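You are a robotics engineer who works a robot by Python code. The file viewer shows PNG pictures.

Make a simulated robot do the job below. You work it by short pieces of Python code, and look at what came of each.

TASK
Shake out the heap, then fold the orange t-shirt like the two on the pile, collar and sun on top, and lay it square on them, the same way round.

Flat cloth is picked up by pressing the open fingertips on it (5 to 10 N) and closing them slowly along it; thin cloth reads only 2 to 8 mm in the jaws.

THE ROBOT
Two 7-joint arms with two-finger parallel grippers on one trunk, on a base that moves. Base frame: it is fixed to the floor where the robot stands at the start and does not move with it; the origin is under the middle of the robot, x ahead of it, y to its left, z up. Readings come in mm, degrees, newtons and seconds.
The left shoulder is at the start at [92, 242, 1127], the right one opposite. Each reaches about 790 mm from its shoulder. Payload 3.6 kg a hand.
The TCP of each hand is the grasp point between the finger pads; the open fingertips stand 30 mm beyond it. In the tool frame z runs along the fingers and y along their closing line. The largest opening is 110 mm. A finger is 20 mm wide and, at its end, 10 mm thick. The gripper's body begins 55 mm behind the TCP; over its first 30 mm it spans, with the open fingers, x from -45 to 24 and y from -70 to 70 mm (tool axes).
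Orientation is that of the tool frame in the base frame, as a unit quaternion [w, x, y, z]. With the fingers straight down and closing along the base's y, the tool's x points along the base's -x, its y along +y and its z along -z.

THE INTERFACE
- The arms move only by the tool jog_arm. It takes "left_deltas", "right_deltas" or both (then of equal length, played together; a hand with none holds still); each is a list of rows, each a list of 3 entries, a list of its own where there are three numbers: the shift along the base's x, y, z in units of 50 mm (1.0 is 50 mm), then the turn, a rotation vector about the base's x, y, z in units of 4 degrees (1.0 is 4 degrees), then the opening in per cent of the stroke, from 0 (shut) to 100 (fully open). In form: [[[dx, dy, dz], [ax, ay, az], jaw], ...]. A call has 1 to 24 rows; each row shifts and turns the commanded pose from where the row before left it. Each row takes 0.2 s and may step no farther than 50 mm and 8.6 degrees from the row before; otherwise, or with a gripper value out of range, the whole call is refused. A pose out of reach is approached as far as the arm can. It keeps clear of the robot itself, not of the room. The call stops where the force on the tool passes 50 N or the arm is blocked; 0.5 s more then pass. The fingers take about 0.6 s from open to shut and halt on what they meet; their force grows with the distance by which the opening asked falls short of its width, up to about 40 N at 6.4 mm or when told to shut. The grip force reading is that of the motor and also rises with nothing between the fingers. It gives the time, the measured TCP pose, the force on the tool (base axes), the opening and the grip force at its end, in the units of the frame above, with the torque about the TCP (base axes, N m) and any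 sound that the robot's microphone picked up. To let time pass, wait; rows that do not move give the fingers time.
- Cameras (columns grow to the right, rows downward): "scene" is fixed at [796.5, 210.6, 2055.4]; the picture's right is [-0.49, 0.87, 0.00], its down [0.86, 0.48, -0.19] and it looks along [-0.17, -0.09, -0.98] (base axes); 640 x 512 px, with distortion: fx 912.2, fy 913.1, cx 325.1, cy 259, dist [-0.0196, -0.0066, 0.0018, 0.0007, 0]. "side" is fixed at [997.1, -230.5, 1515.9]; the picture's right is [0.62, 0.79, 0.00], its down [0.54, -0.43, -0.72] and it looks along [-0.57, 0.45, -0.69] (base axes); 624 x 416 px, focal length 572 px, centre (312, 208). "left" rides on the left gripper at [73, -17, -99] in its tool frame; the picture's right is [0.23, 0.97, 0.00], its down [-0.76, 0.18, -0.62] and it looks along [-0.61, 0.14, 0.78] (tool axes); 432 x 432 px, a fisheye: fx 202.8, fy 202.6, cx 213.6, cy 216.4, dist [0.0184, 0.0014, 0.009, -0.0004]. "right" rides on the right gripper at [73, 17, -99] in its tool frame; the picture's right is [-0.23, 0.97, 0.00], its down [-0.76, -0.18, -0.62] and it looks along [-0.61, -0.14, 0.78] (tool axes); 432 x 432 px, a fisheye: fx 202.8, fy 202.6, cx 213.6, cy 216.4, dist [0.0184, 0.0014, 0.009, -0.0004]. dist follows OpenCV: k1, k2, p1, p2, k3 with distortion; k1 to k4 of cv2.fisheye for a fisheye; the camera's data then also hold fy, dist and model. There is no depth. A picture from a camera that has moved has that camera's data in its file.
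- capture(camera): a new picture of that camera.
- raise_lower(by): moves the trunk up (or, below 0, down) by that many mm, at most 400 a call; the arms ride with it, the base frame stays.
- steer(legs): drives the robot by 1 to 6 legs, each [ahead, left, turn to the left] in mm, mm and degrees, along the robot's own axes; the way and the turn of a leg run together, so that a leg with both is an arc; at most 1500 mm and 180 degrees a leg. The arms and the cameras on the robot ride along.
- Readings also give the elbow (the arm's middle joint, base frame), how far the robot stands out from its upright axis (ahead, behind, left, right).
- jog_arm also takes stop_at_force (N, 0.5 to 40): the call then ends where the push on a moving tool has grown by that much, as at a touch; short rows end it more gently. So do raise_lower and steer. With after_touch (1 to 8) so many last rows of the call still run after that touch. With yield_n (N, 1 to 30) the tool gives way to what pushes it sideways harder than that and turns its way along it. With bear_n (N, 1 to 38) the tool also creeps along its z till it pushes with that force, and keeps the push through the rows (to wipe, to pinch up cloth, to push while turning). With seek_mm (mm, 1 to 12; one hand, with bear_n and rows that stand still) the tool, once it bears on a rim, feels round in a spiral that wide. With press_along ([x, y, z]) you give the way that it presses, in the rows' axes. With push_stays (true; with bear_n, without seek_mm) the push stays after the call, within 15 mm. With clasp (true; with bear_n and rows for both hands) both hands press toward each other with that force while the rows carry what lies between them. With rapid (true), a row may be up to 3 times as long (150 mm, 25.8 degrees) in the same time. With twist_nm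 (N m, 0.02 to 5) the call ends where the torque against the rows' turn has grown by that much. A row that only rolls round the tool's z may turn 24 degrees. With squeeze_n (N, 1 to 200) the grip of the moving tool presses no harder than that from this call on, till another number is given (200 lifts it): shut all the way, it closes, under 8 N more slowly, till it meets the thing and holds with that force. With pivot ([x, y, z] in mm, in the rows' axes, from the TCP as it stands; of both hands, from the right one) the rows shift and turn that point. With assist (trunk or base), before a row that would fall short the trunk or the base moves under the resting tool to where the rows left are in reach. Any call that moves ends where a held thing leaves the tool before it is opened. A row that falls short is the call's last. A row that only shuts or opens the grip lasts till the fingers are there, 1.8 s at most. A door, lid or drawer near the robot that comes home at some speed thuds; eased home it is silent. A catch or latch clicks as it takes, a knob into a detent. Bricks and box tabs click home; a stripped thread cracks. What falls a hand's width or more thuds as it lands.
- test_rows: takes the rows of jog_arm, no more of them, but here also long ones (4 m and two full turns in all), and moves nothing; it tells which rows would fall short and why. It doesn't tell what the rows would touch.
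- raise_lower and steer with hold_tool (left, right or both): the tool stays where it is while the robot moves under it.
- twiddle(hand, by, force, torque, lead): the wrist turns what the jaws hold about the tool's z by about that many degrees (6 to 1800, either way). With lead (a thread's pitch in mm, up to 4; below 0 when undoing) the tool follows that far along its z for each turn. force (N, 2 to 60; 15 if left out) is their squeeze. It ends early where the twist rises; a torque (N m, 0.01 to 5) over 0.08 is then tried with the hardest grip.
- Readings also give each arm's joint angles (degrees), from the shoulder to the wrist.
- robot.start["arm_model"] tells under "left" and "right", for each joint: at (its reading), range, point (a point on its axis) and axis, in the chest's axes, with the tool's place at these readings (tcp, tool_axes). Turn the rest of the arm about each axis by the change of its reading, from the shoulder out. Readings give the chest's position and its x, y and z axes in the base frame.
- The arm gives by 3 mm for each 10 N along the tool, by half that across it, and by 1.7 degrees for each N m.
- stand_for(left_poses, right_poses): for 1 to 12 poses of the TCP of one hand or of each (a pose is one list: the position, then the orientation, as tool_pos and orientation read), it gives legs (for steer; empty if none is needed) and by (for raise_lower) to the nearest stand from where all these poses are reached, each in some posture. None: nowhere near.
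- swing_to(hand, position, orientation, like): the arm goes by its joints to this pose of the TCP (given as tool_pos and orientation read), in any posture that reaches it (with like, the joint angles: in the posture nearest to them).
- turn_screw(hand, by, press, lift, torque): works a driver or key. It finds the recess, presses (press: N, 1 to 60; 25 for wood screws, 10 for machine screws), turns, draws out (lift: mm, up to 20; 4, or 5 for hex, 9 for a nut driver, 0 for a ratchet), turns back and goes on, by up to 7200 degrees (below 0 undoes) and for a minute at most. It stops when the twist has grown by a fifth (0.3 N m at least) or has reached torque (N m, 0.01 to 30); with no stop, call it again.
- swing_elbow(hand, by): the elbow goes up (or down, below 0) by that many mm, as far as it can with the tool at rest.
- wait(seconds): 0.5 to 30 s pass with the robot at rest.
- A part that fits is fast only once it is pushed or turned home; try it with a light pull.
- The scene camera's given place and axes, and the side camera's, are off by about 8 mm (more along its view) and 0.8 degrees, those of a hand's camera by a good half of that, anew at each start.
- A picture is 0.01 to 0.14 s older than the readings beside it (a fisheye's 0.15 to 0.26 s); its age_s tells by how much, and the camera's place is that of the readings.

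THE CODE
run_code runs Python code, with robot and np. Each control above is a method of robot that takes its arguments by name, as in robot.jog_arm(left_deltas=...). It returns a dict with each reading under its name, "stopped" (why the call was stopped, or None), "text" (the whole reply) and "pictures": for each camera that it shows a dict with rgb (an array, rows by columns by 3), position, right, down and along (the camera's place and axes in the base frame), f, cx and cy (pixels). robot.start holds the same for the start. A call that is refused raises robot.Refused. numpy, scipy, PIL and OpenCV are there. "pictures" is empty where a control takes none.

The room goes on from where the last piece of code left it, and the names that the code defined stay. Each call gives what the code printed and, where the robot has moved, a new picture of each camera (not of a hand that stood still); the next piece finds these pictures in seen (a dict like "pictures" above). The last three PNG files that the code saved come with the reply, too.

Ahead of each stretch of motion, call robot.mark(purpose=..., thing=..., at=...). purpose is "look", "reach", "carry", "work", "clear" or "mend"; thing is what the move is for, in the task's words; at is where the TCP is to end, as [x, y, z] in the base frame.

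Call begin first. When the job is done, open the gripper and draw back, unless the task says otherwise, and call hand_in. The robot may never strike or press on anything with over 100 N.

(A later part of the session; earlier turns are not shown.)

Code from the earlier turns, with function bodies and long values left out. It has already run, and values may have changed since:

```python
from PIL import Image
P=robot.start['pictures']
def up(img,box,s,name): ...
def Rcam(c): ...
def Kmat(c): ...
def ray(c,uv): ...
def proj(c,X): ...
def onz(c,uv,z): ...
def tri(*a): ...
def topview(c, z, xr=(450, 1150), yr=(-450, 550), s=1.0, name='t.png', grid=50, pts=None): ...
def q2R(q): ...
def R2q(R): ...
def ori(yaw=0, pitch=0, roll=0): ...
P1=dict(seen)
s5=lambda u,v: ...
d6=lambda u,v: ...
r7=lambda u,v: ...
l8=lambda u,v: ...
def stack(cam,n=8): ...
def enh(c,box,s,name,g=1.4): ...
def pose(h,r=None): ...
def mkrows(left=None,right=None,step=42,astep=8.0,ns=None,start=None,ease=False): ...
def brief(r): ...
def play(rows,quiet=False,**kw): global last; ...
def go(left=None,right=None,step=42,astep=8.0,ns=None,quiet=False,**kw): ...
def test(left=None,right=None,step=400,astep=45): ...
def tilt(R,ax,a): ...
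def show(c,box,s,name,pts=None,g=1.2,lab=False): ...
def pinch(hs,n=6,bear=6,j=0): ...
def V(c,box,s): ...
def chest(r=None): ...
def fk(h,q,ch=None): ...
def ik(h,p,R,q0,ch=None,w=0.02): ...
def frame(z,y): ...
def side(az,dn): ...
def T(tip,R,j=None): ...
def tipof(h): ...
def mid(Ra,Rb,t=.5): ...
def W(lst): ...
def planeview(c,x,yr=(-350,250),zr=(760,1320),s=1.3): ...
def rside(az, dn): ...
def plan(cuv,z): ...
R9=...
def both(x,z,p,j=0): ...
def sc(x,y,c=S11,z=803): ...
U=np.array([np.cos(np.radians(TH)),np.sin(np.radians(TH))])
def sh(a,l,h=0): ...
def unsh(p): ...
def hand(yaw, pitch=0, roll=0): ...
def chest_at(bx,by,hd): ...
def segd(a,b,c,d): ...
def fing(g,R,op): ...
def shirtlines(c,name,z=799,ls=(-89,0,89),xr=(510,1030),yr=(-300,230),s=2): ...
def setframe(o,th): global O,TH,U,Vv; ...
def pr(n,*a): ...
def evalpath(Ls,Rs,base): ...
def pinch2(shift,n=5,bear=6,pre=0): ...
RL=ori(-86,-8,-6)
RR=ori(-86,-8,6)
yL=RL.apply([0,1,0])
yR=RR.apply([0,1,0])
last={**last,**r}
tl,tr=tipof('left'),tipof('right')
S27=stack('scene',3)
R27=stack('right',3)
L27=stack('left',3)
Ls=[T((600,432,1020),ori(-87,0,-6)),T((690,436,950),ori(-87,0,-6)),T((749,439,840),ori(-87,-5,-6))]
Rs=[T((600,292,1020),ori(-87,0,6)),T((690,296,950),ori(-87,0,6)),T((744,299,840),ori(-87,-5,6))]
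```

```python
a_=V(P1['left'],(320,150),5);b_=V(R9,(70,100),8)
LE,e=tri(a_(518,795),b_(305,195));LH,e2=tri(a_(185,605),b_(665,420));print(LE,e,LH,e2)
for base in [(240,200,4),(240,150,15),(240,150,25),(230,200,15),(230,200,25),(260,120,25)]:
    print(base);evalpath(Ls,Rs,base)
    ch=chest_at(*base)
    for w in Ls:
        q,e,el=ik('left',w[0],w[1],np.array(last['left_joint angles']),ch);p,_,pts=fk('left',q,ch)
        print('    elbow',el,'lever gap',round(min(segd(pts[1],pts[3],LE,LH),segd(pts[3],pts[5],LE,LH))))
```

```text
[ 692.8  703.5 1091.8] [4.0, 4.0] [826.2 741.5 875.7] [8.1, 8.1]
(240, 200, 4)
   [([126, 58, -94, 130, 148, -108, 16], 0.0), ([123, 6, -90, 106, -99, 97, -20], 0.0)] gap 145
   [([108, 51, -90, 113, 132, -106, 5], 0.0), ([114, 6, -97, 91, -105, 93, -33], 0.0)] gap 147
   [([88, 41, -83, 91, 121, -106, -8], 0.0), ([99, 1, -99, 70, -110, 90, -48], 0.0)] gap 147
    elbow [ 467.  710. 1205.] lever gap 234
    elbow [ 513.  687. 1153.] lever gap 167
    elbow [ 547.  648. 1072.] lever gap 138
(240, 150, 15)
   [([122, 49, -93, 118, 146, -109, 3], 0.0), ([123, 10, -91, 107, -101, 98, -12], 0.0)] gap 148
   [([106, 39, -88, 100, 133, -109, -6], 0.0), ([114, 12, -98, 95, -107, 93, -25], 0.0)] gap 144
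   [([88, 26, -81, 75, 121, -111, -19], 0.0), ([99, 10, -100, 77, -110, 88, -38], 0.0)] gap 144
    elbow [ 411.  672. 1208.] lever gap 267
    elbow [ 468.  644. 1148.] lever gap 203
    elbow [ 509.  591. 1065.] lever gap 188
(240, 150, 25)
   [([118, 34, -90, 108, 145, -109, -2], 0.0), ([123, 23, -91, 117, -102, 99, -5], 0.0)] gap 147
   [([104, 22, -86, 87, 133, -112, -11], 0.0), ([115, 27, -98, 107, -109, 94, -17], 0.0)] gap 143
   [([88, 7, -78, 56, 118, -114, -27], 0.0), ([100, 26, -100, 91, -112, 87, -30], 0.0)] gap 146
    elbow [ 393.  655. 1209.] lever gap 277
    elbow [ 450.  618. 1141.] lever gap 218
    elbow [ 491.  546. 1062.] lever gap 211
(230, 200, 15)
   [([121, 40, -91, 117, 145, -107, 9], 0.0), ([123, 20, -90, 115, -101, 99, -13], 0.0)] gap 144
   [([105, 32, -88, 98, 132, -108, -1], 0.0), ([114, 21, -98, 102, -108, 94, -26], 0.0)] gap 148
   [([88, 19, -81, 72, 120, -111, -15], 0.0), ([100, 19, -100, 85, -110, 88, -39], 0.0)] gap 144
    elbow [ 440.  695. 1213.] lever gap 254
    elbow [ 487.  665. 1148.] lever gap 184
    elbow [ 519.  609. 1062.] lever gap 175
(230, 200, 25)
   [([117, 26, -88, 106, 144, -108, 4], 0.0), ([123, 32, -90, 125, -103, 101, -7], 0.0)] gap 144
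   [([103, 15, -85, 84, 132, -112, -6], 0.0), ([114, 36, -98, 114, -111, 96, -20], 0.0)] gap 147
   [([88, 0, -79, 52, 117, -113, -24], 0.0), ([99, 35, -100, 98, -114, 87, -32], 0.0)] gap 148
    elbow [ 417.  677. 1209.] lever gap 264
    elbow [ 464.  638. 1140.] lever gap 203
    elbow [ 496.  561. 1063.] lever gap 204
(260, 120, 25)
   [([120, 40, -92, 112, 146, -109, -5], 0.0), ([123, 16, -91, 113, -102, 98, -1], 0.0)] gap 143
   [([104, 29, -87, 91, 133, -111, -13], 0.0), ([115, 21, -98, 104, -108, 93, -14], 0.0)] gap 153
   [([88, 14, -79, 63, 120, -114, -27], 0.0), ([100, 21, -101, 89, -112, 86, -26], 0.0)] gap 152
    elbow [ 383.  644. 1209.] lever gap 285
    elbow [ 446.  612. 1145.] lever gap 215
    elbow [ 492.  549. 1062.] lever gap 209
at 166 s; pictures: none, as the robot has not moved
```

```python
tl,tr=tipof('left'),tipof('right'); GL0,GR0=tl.copy(),tr.copy()
RL2=ori(-86,0,-6);RR2=ori(-86,0,6)
arc=[(0,12),(-12,52),(-45,108),(-95,155),(-145,190),(-160,222)]
mv=dict(left=[T(tl+np.r_[U*d,h],mid(RL,RL2,min(1,i/3)),0) for i,(d,h) in enumerate(arc)],right=[T(tr+np.r_[U*d,h+5*min(1,i/3)],mid(RR,RR2,min(1,i/3)),0) for i,(d,h) in enumerate(arc)])
rows=mkrows(**mv,step=26,ns=[2,0,0,0,0,0])
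t=robot.test_rows(**{k+'_deltas':v for k,v in rows.items()})['text'];print(t)
if t.startswith('every'):
    robot.mark(purpose="carry",thing="folded orange t-shirt",at=[749,442,868])
    r=play(rows)
```

```text
every row is in reach
t 169.6 stopped None
left [787.9, 45.0, 1056.9] z [-0.01 -0.1  -0.99] y [ 1.    0.06 -0.01] F [-0.3, -0.7, -0.5] open 4.1 grip 39.8 q [107.0, 23.6, -74.6, 105.1, 144.2, -123.8, 36.6] elb [709.1, 330.9, 1165.0]
right [787.1, -101.9, 1057.0] z [-0.   0.1 -1. ] y [1.   0.07 0.  ] F [0.2, 0.2, 0.1] open 4.4 grip 25.0 q [127.4, 33.5, -97.9, 112.5, -97.2, 99.3, -43.4] elb [715.9, -400.8, 1244.9]
left joints allow a turn about the tool's z of: [240.0, -180.0] | right joints allow a turn about the tool's z of: [220.0, -130.0] | trunk travel left (down, up): [-245.0, 518.0] | robot x, y, heading: [349.3, -37.1, 3.9] | chest position: [419.9, -31.0, 1132.6]
at 170 s; pictures: scene, right, left, side
```

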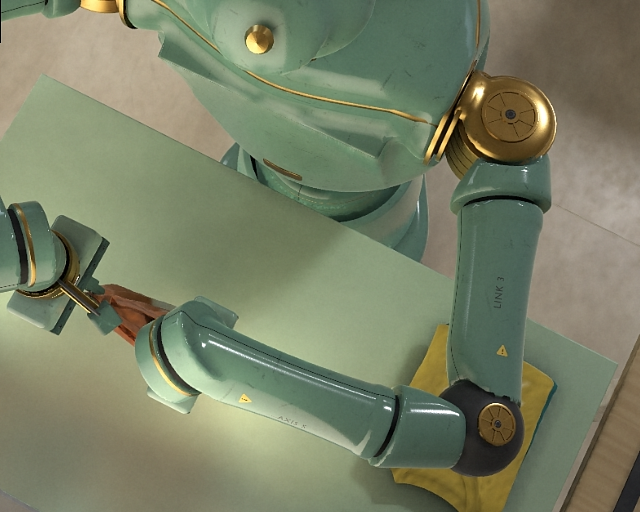

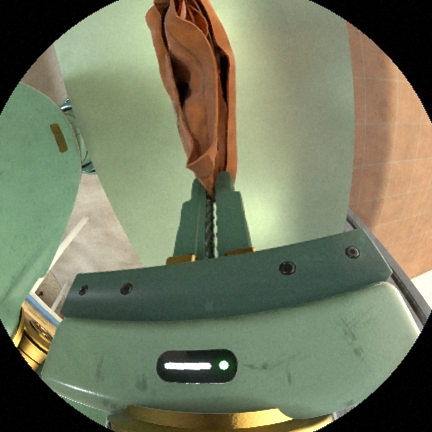

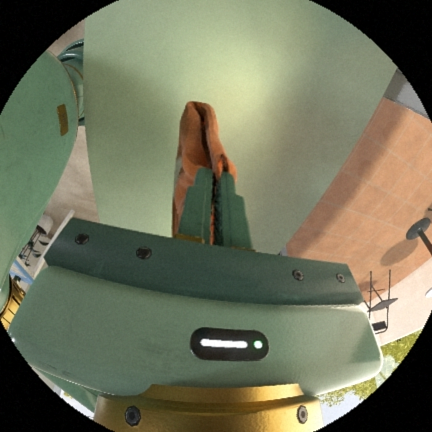

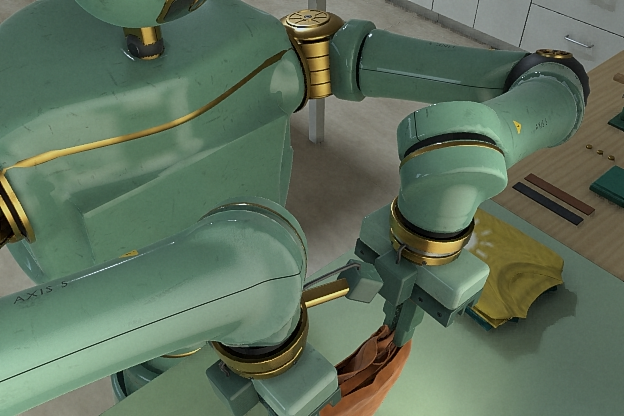

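```python
robot.mark(purpose="carry",thing="folded orange t-shirt",at=[754,442,868])
r=robot.steer(legs=[[-77,202,11]]); last={**last,**r}; brief(r)
RL3=ori(-87.5,0,-6);RR3=ori(-87.5,0,6)
mv=dict(left=[T((591,431,1026),RL3,0)],right=[T((596,291,1018),RR3,0)])
rows=mkrows(**mv,step=20)
t=robot.test_rows(**{k+'_deltas':v for k,v in rows.items()})['text'];print(t)
if t.startswith('every') and not r['stopped']:
    r=play(rows)
    D28=stack('side',2);S28=stack('scene',2);R28=stack('right',2);L28=stack('left',2)
    show(D28,(330,100,600,350),4,'a.png',g=1.5)
```

```text
t 171.9 stopped None
left [652.7, 319.4, 1056.6] z [ 0.02 -0.1  -0.99] y [ 0.97  0.26 -0.01] F [-0.1, -0.6, -0.3] open 4.1 grip 40.3 q [106.9, 23.7, -74.5, 105.2, 144.1, -123.8, 36.4] elb [519.9, 585.1, 1163.9]
right [680.0, 175.4, 1057.2] z [-0.02  0.09 -1.  ] y [0.97 0.26 0.  ] F [-0.1, 0.0, -0.3] open 4.1 grip 24.9 q [127.4, 33.4, -97.9, 112.5, -97.2, 99.3, -43.2] elb [668.8, -132.1, 1245.2]
trunk travel left (down, up): [-246.0, 517.0] | robot x, y, heading: [235.8, 149.9, 15.0] | chest position: [306.9, 173.2, 1132.6]
every row is in reach
t 174.1 stopped None
left [591.6, 433.5, 1055.6] z [-0.   -0.1  -0.99] y [ 1.    0.04 -0.  ] F [-0.1, -0.5, -0.7] open 4.1 grip 40.1 q [103.7, 46.9, -69.2, 119.9, 152.9, -130.0, 20.4] elb [432.2, 674.0, 1146.9]
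right [596.5, 287.7, 1047.8] z [ 0.    0.1  -0.99] y [1.   0.05 0.01] F [0.2, -0.5, 0.4] open 4.4 grip 24.6 q [124.6, 11.1, -91.9, 108.5, -99.1, 95.7, -10.0] elb [673.8, -10.0, 1248.8]
left joints allow a turn about the tool's z of: [210.0, -210.0] | right joints allow a turn about the tool's z of: [210.0, -160.0] | trunk travel left (down, up): [-246.0, 517.0] | robot x, y, heading: [235.8, 149.9, 15.0] | chest position: [307.4, 172.7, 1132.1]
at 175 s; pictures: scene, right, left, side, a.png
```

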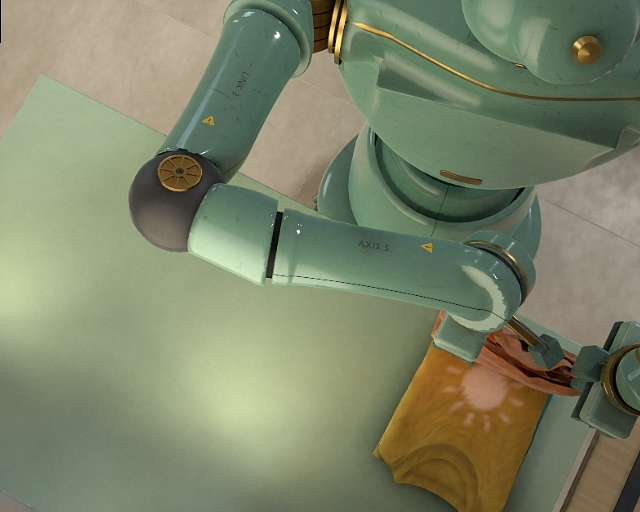

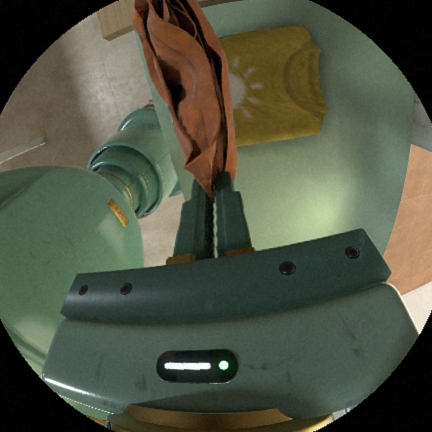

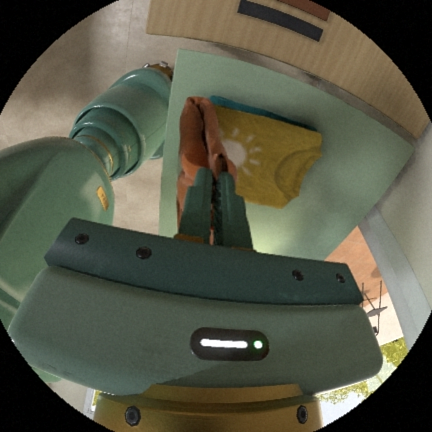

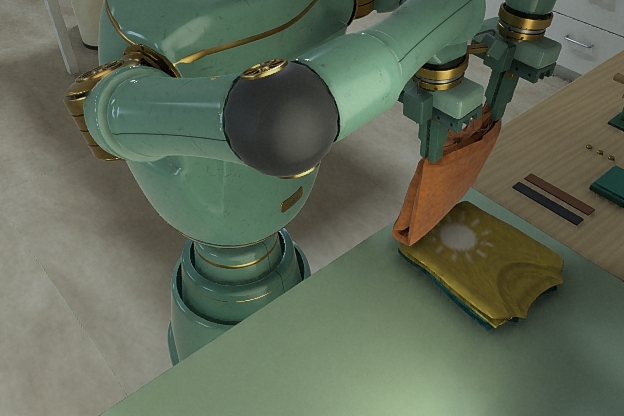

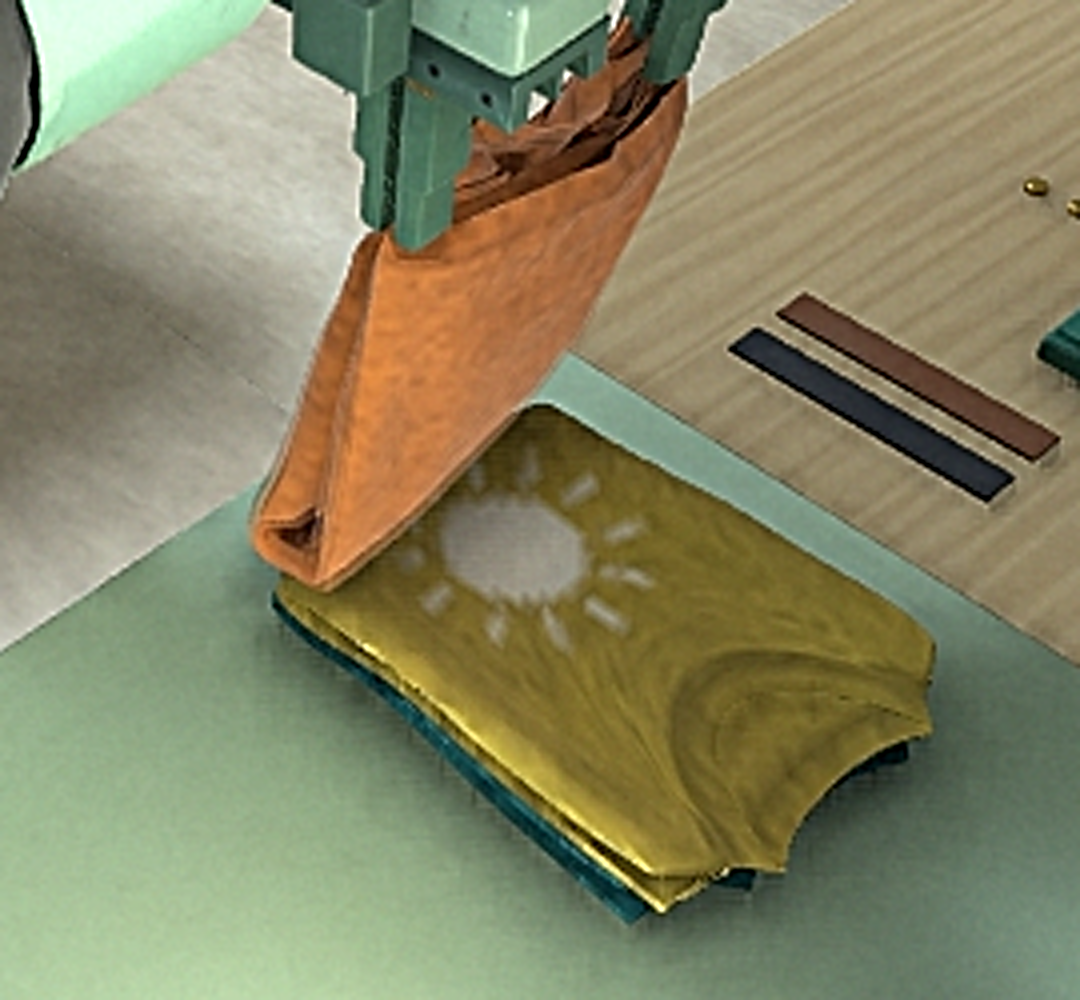

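```python
show(S28,(415,295,495,375),9,'a.png',g=1.4);show(L28,(165,80,335,220),6,'b.png',g=1.4)
d_=V(D28,(330,100),4)
for y in (262,270,278): 
    o=[]
    for uv in ((325,592),(255,540)):
        d=ray(D28,[d_(*uv)[1]])[0]; o.append((D28['position']+d*(y-D28['position'][1])/d[1]).round())
    print(y,o,proj(S28,o).round())
topview(L28,826,xr=(530,870),yr=(220,520),s=3,name='c.png')
```

```text
262 [array([618., 262., 857.]), array([579., 262., 855.])] [[425. 335.]
 [439. 310.]]
270 [array([612., 270., 847.]), array([572., 270., 844.])] [[432. 335.]
 [446. 309.]]
278 [array([605., 278., 836.]), array([565., 278., 833.])] [[439. 334.]
 [452. 309.]]
at 175 s; pictures: a.png, b.png, c.png
```

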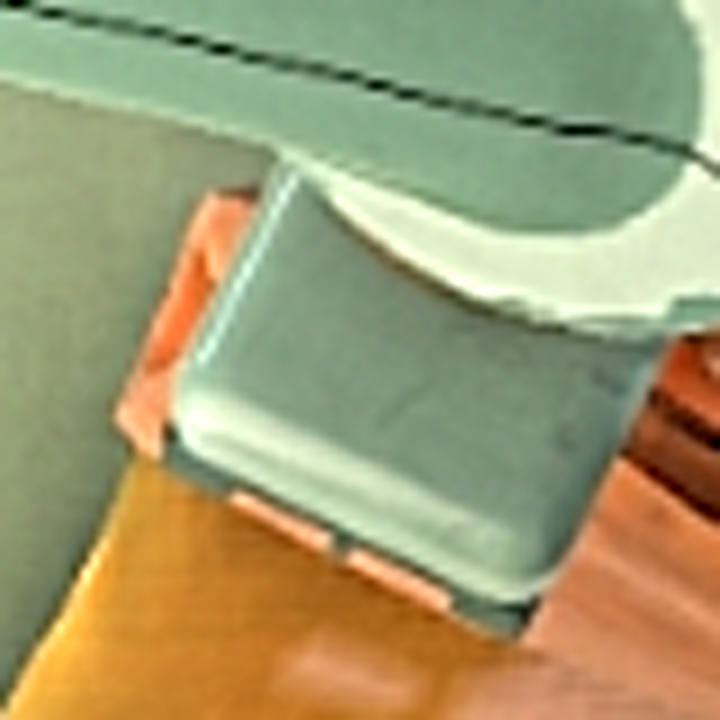

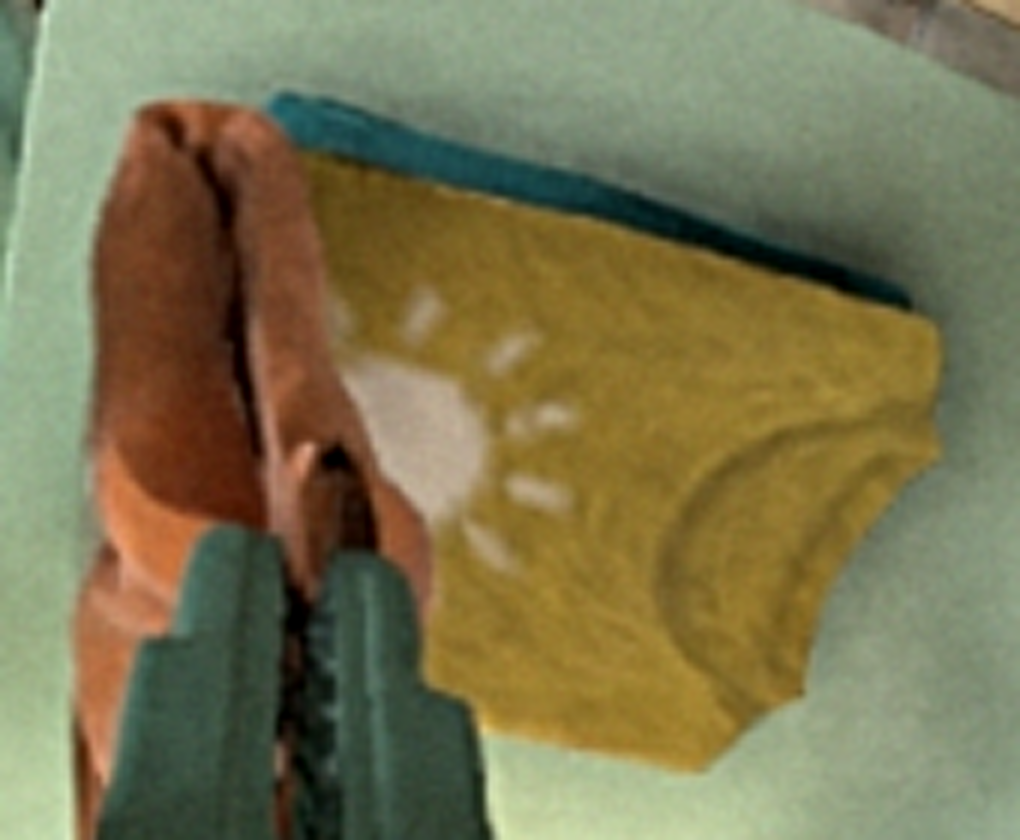

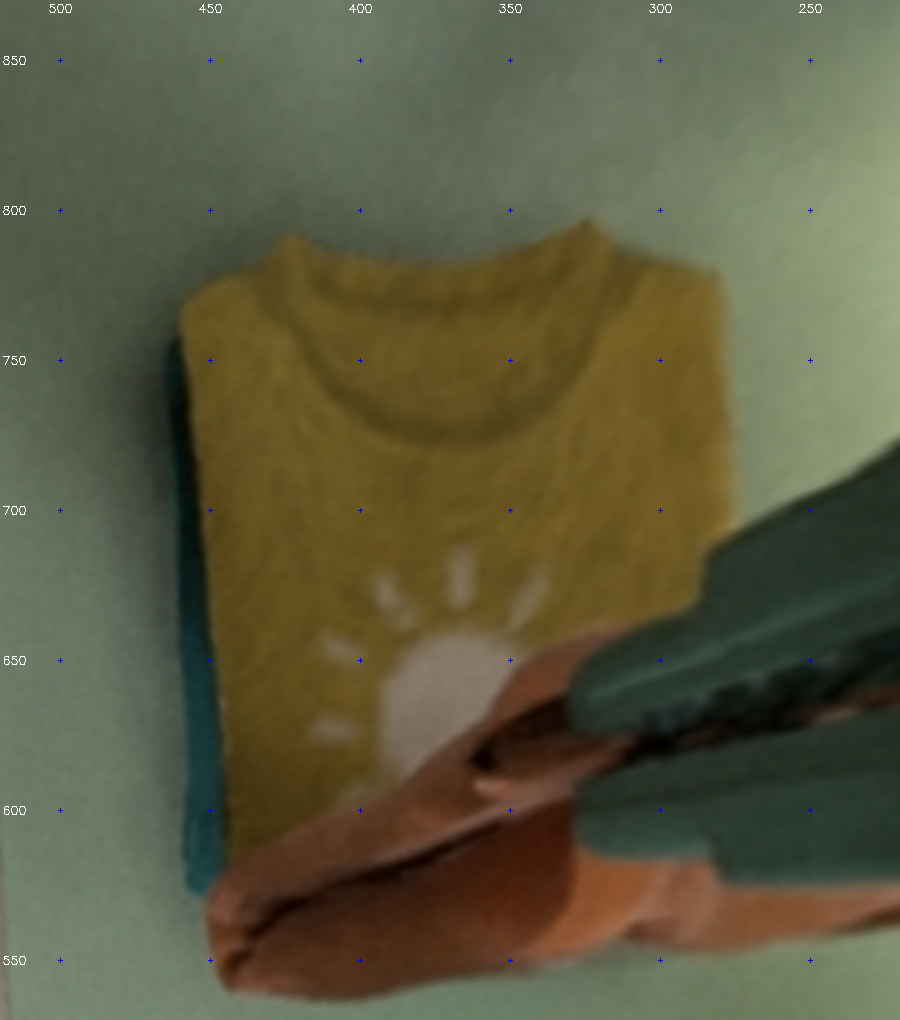

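```python
Lp=[(609,431,1016),(616,431,997),(657,433,984),(700,435,950),(734,437,902),(750,438,858)]
Rp=[(590,292,1008),(596,292,989),(641,294,977),(688,296,944),(725,297,898),(742,298,855)]
ys=[-92,-92,-91,-89,-88,-87.5]; ps=[0,0,0,-2,-4,-6]
mv=dict(left=[T(p,ori(y,q,-6),0) for p,y,q in zip(Lp,ys,ps)],right=[T(p,ori(y,q,6),0) for p,y,q in zip(Rp,ys,ps)])
rows=mkrows(**mv,step=20,ns=[2,2,0,0,0,0])
t=robot.test_rows(**{k+'_deltas':v for k,v in rows.items()})['text'];print(t)
if t.startswith('every'):
    robot.mark(purpose="carry",thing="folded orange t-shirt",at=mv['left'][-1][0].tolist())
    r=play(rows)
    D29=stack('side',2);S29=stack('scene',2);R29=stack('right',2);L29=stack('left',2)
    show(D29,(370,160,600,350),5,'a.png',g=1.5)
    topview(S29,840,xr=(530,870),yr=(220,520),s=3,name='b.png')
    a=topview(L29,830,xr=(530,870),yr=(220,520),s=2.4,name=None);b=topview(R29,830,xr=(530,870),yr=(220,520),s=2.4,name=None)
    Image.fromarray(np.hstack([a,b])).save('c.png')
```

```text
every row is in reach
t 179.4 stopped None
left [753.2, 440.7, 888.6] z [-0.1  -0.1  -0.99] y [ 0.99  0.03 -0.1 ] F [-0.5, -0.4, 0.6] open 4.1 grip 40.4 q [80.1, 22.3, -62.6, 74.1, 120.6, -130.1, -9.9] elb [510.1, 575.8, 1031.1]
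right [745.2, 295.3, 883.8] z [-0.11  0.11 -0.99] y [ 0.99  0.05 -0.1 ] F [-0.2, -0.3, 0.4] open 4.1 grip 24.7 q [104.5, 10.1, -104.9, 77.9, -101.2, 84.7, -37.2] elb [697.1, -0.1, 1136.0]
left joints allow a turn about the tool's z of: [180.0, -220.0] | right joints allow a turn about the tool's z of: [230.0, -130.0] | trunk travel left (down, up): [-246.0, 517.0] | robot x, y, heading: [235.8, 149.9, 15.0] | chest position: [307.3, 172.9, 1131.6]
at 180 s; pictures: scene, right, left, side, a.png, b.png, c.png
```

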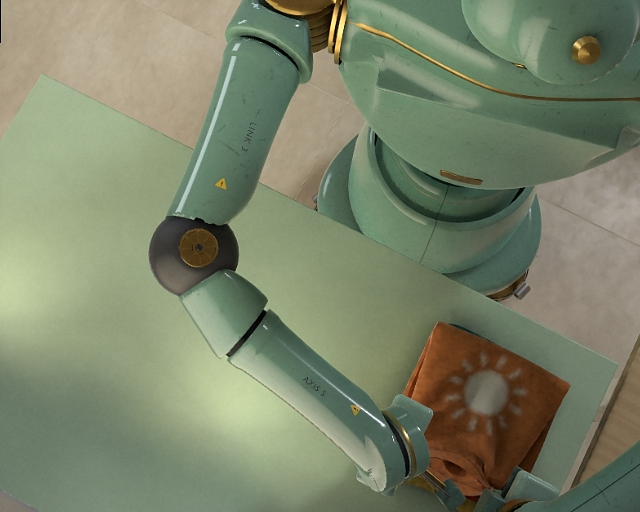

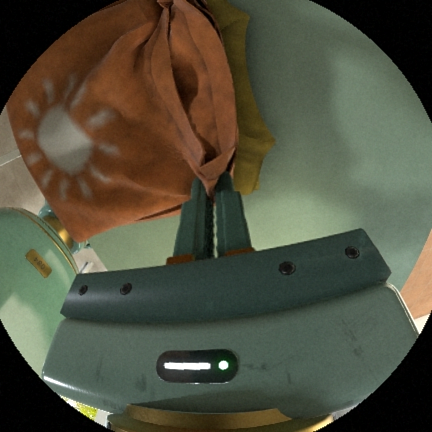

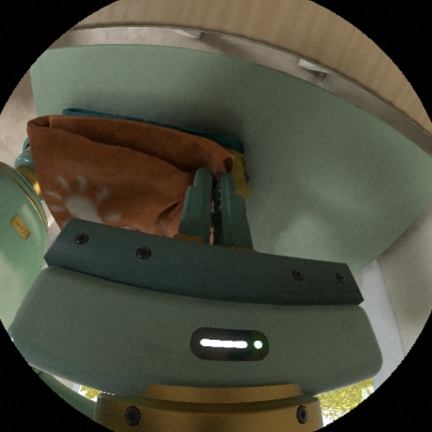

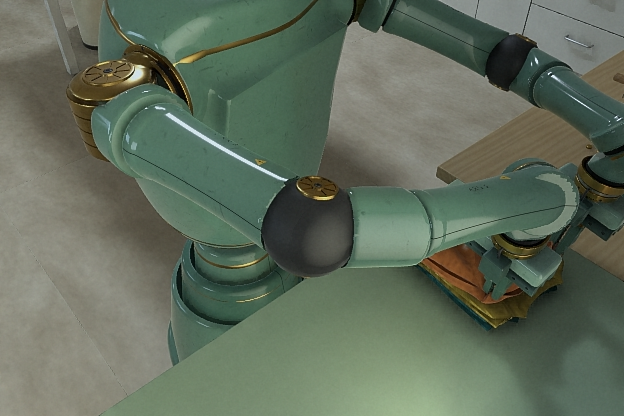

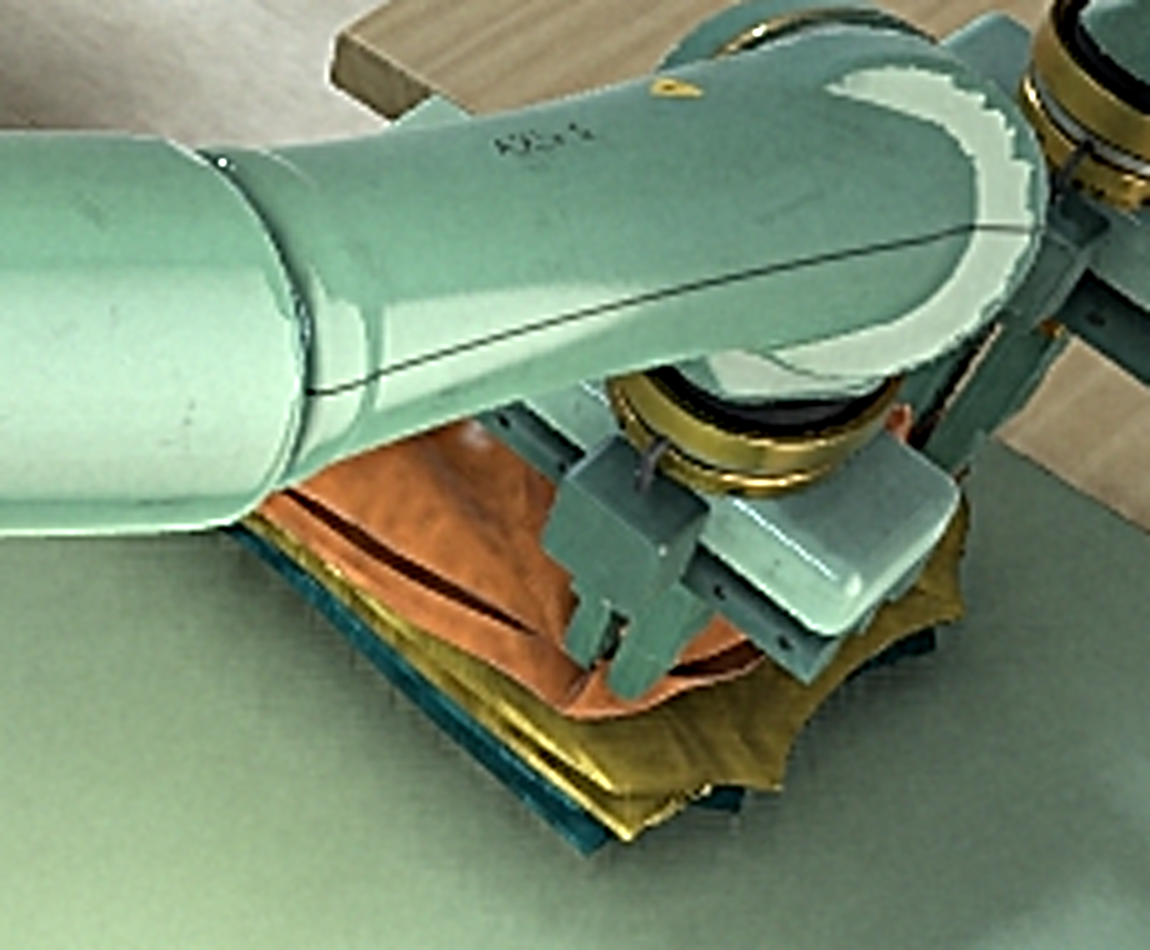

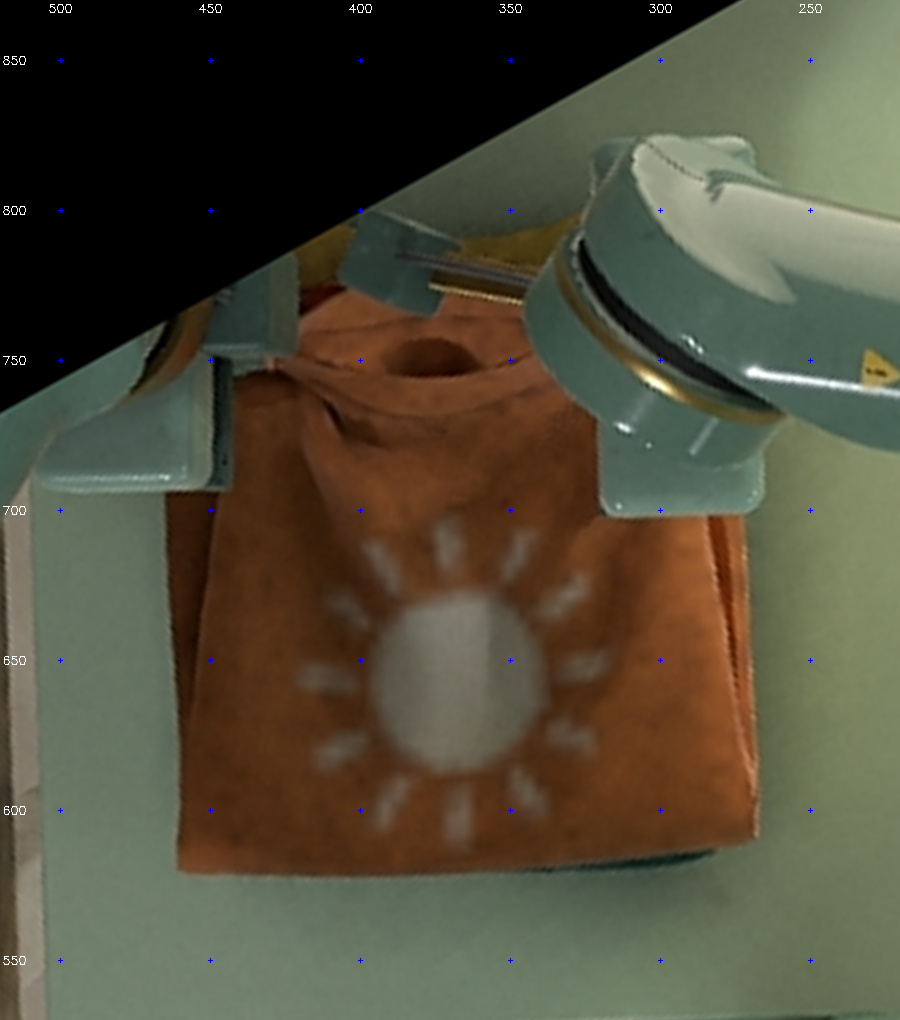

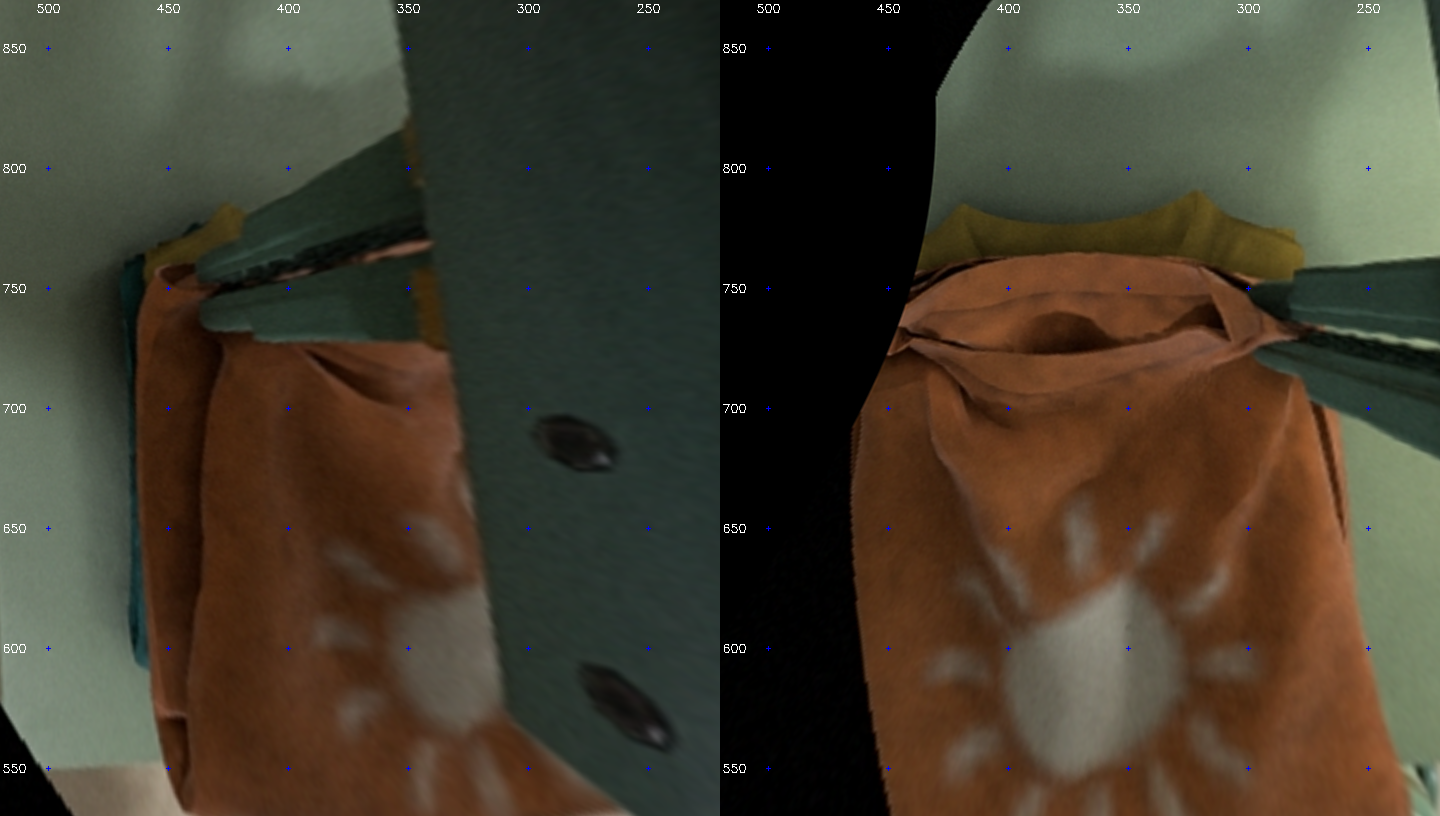

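```python
RL4=ori(-87.5,-8,-6);RR4=ori(-87.5,-8,6);yL=RL4.apply([0,1,0]);yR=RR4.apply([0,1,0])
pL=np.array([755,437,843.]);pR=np.array([747,296,840.])
m1=dict(left=[T(pL,RL4,0)],right=[T(pR,RR4,0)])
def rel(p,y,R,sg,Rn,end): 
    q=p+19*y+[0,0,3]
    return [T(q,R,38),T(q,R,40),T(q+[18,3*sg,14],R,40),T(q+[36,6*sg,38],R,40),T(q+[36,10*sg,80],mid(R,Rn),50),T(end,Rn,70)]
m2=dict(left=rel(pL,yL,RL4,1,ori(-87,0,-6),(700,475,1000)),right=rel(pR,yR,RR4,-1,ori(-87,0,6),(720,170,1000)))
tv={k:m1[k]+m2[k] for k in m1}
t=robot.test_rows(**{k+'_deltas':v for k,v in mkrows(**tv).items()})['text'];print(t)
if t.startswith('every'):
    robot.mark(purpose="carry",thing="folded orange t-shirt",at=m1['left'][-1][0].tolist())
    go(**m1,step=8)
    robot.mark(purpose="clear",thing="folded orange t-shirt",at=m2['left'][-1][0].tolist())
    go(**m2,step=35,ns=[4,1,2,2,0,0])
    D30=stack('side',4);S30=stack('scene',4);R30=stack('right',3);L30=stack('left',3)
    show(D30,(370,160,600,350),5,'a.png',g=1.5)
    topview(S30,850,xr=(530,870),yr=(220,520),s=3,name='b.png')
    a=topview(L30,850,xr=(530,870),yr=(220,520),s=2.4,name=None);b=topview(R30,850,xr=(530,870),yr=(220,520),s=2.4,name=None)
    Image.fromarray(np.hstack([a,b])).save('c.png')
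```

```text
every row is in reach
t 183.5 stopped None
left [757.4, 440.8, 878.2] z [-0.15 -0.11 -0.98] y [ 0.99  0.03 -0.15] F [-4.3, 0.9, 14.1] open 4.1 grip 40.0 q [80.3, 19.6, -62.9, 67.6, 121.2, -130.9, -12.5] elb [517.0, 564.0, 1031.1]
right [749.2, 293.5, 873.9] z [-0.14  0.11 -0.98] y [ 0.99  0.06 -0.13] F [-1.8, 1.4, 10.3] open 4.4 grip 24.4 q [102.7, 9.6, -105.0, 74.5, -99.7, 85.0, -41.2] elb [696.8, 3.1, 1127.2]
left joints allow a turn about the tool's z of: [170.0, -220.0] | right joints allow a turn about the tool's z of: [220.0, -130.0] | trunk travel left (down, up): [-246.0, 517.0] | robot x, y, heading: [235.7, 150.0, 15.0] | chest position: [304.9, 172.6, 1132.2]
t 187.2 stopped None
left [702.0, 478.1, 1023.5] z [ 0.  -0.1 -1. ] y [ 1.    0.06 -0.  ] F [-0.4, -0.3, 0.1] open 77.0 grip 0.2 q [96.0, 37.6, -66.2, 93.2, 142.1, -136.2, 4.8] elb [472.0, 643.0, 1113.9]
right [722.3, 165.9, 1025.5] z [ 0.   0.1 -1. ] y [1.   0.05 0.01] F [0.1, -0.2, 0.1] open 77.0 grip 0.1 q [124.8, 34.8, -102.5, 108.4, -100.0, 95.3, -35.8] elb [674.0, -138.0, 1230.1]
left joints allow a turn about the tool's z of: [190.0, -220.0] | right joints allow a turn about the tool's z of: [210.0, -130.0] | trunk travel left (down, up): [-246.0, 517.0] | robot x, y, heading: [235.8, 149.9, 15.0] | chest position: [307.6, 172.8, 1131.7]
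at 187 s; pictures: scene, right, left, side, a.png, b.png, c.png
```

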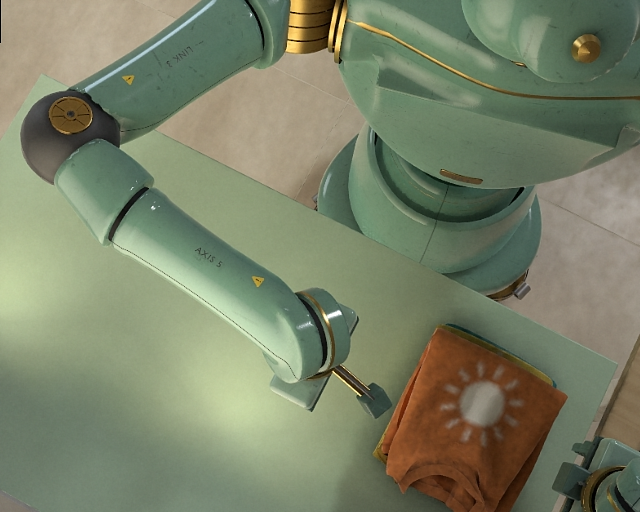

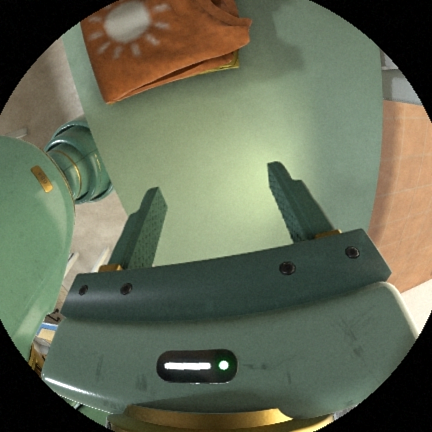

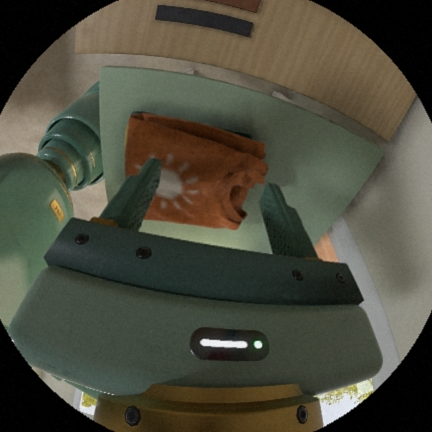

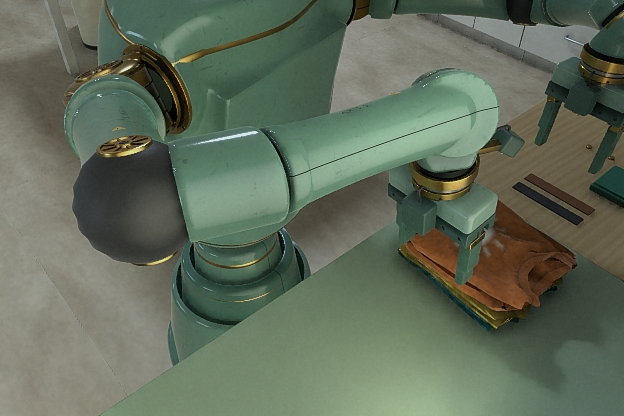

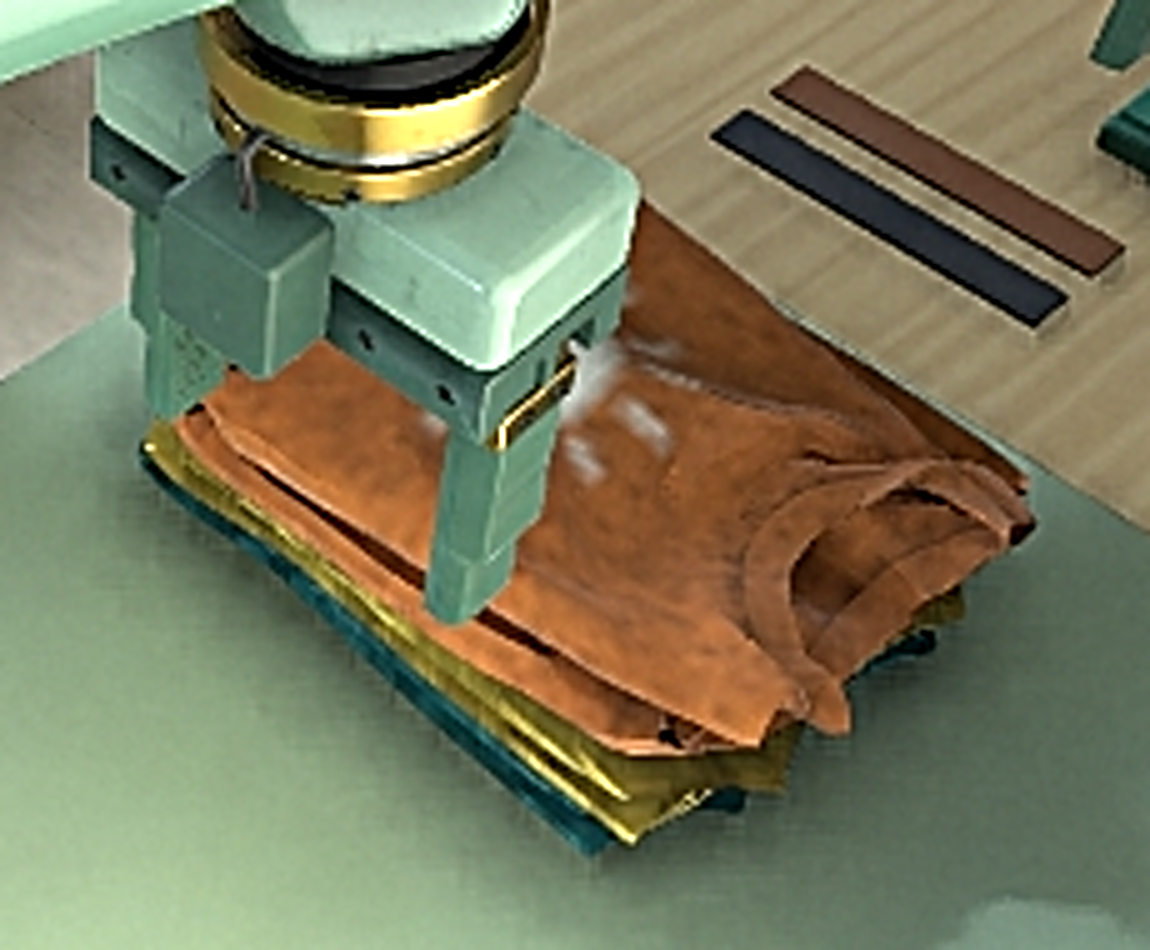

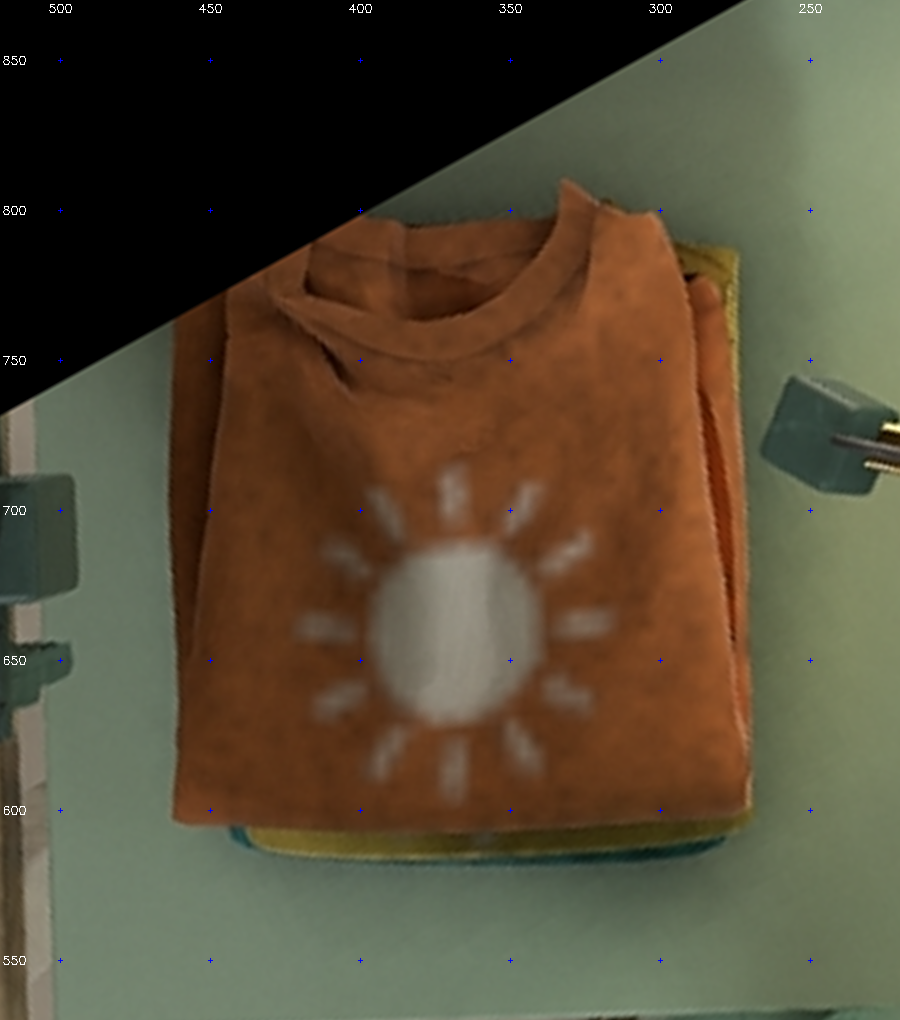

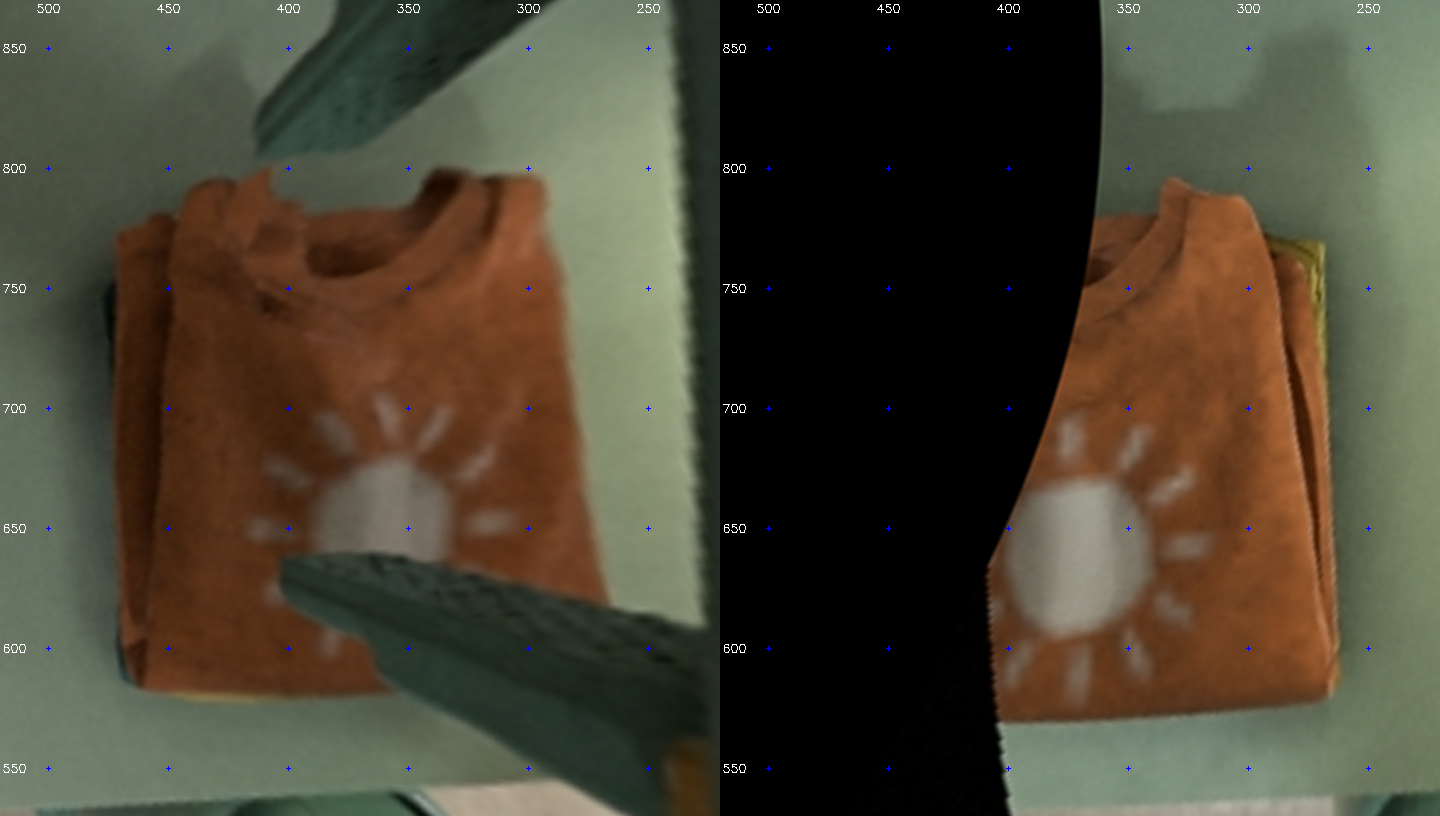

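```python
def vz(c,x,y,z=850): return (c,tuple(proj(c,[[x,y,z]])[0]))
def p3(n,*a): print(n,*tri(*a))
p3('sun',vz(S30,659,368),vz(R30,638,371),vz(L30,648,362))
p3('sun R+L',vz(R30,638,371),vz(L30,648,362))
p3('ray top',vz(S30,704,369),vz(R30,687,374),vz(L30,695,357))
p3('ray near',vz(S30,615,369),vz(R30,590,371))
p3('ray right',vz(S30,662,326),vz(R30,643,326),vz(L30,652,315))
p3('collar tip',vz(S30,811,332),vz(R30,796,333),(D30,(370+848/5,160+733/5)))
p3('near right',vz(S30,601,272),vz(R30,581,266))
p3('near left',vz(S30,596,461),vz(L30,583,458))
p3('yellow corner',vz(S30,787,274),vz(R30,768,269),(D30,(370+633/5,160+838/5)))
show(S30,(360,310,590,512),5,'a.png',g=1.4)
show(R30,(70,0,270,115),6,'b.png',g=1.4)
show(L30,(115,100,285,240),7,'c.png',g=1.7)
```

```text
sun [650.3 366.8 859.4] [9.6, 8.7, 2.2]
sun R+L [645.1 366.9 858.4] [4.0, 4.0]
ray top [696.2 367.  863.6] [8.7, 6.8, 2.0]
ray near [614.5 358.5 886.1] [8.2, 8.2]
ray right [654.5 323.7 861.3] [8.7, 7.8, 1.8]
collar tip [805.1 335.8 840.6] [6.6, 7.0, 2.5]
near right [607.6 264.7 896.8] [4.9, 4.9]
near left [592.4 460.7 860.4] [5.5, 5.5]
yellow corner [780.6 276.4 813.8] [6.1, 8.6, 3.7]
at 187 s; pictures: a.png, b.png, c.png
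```

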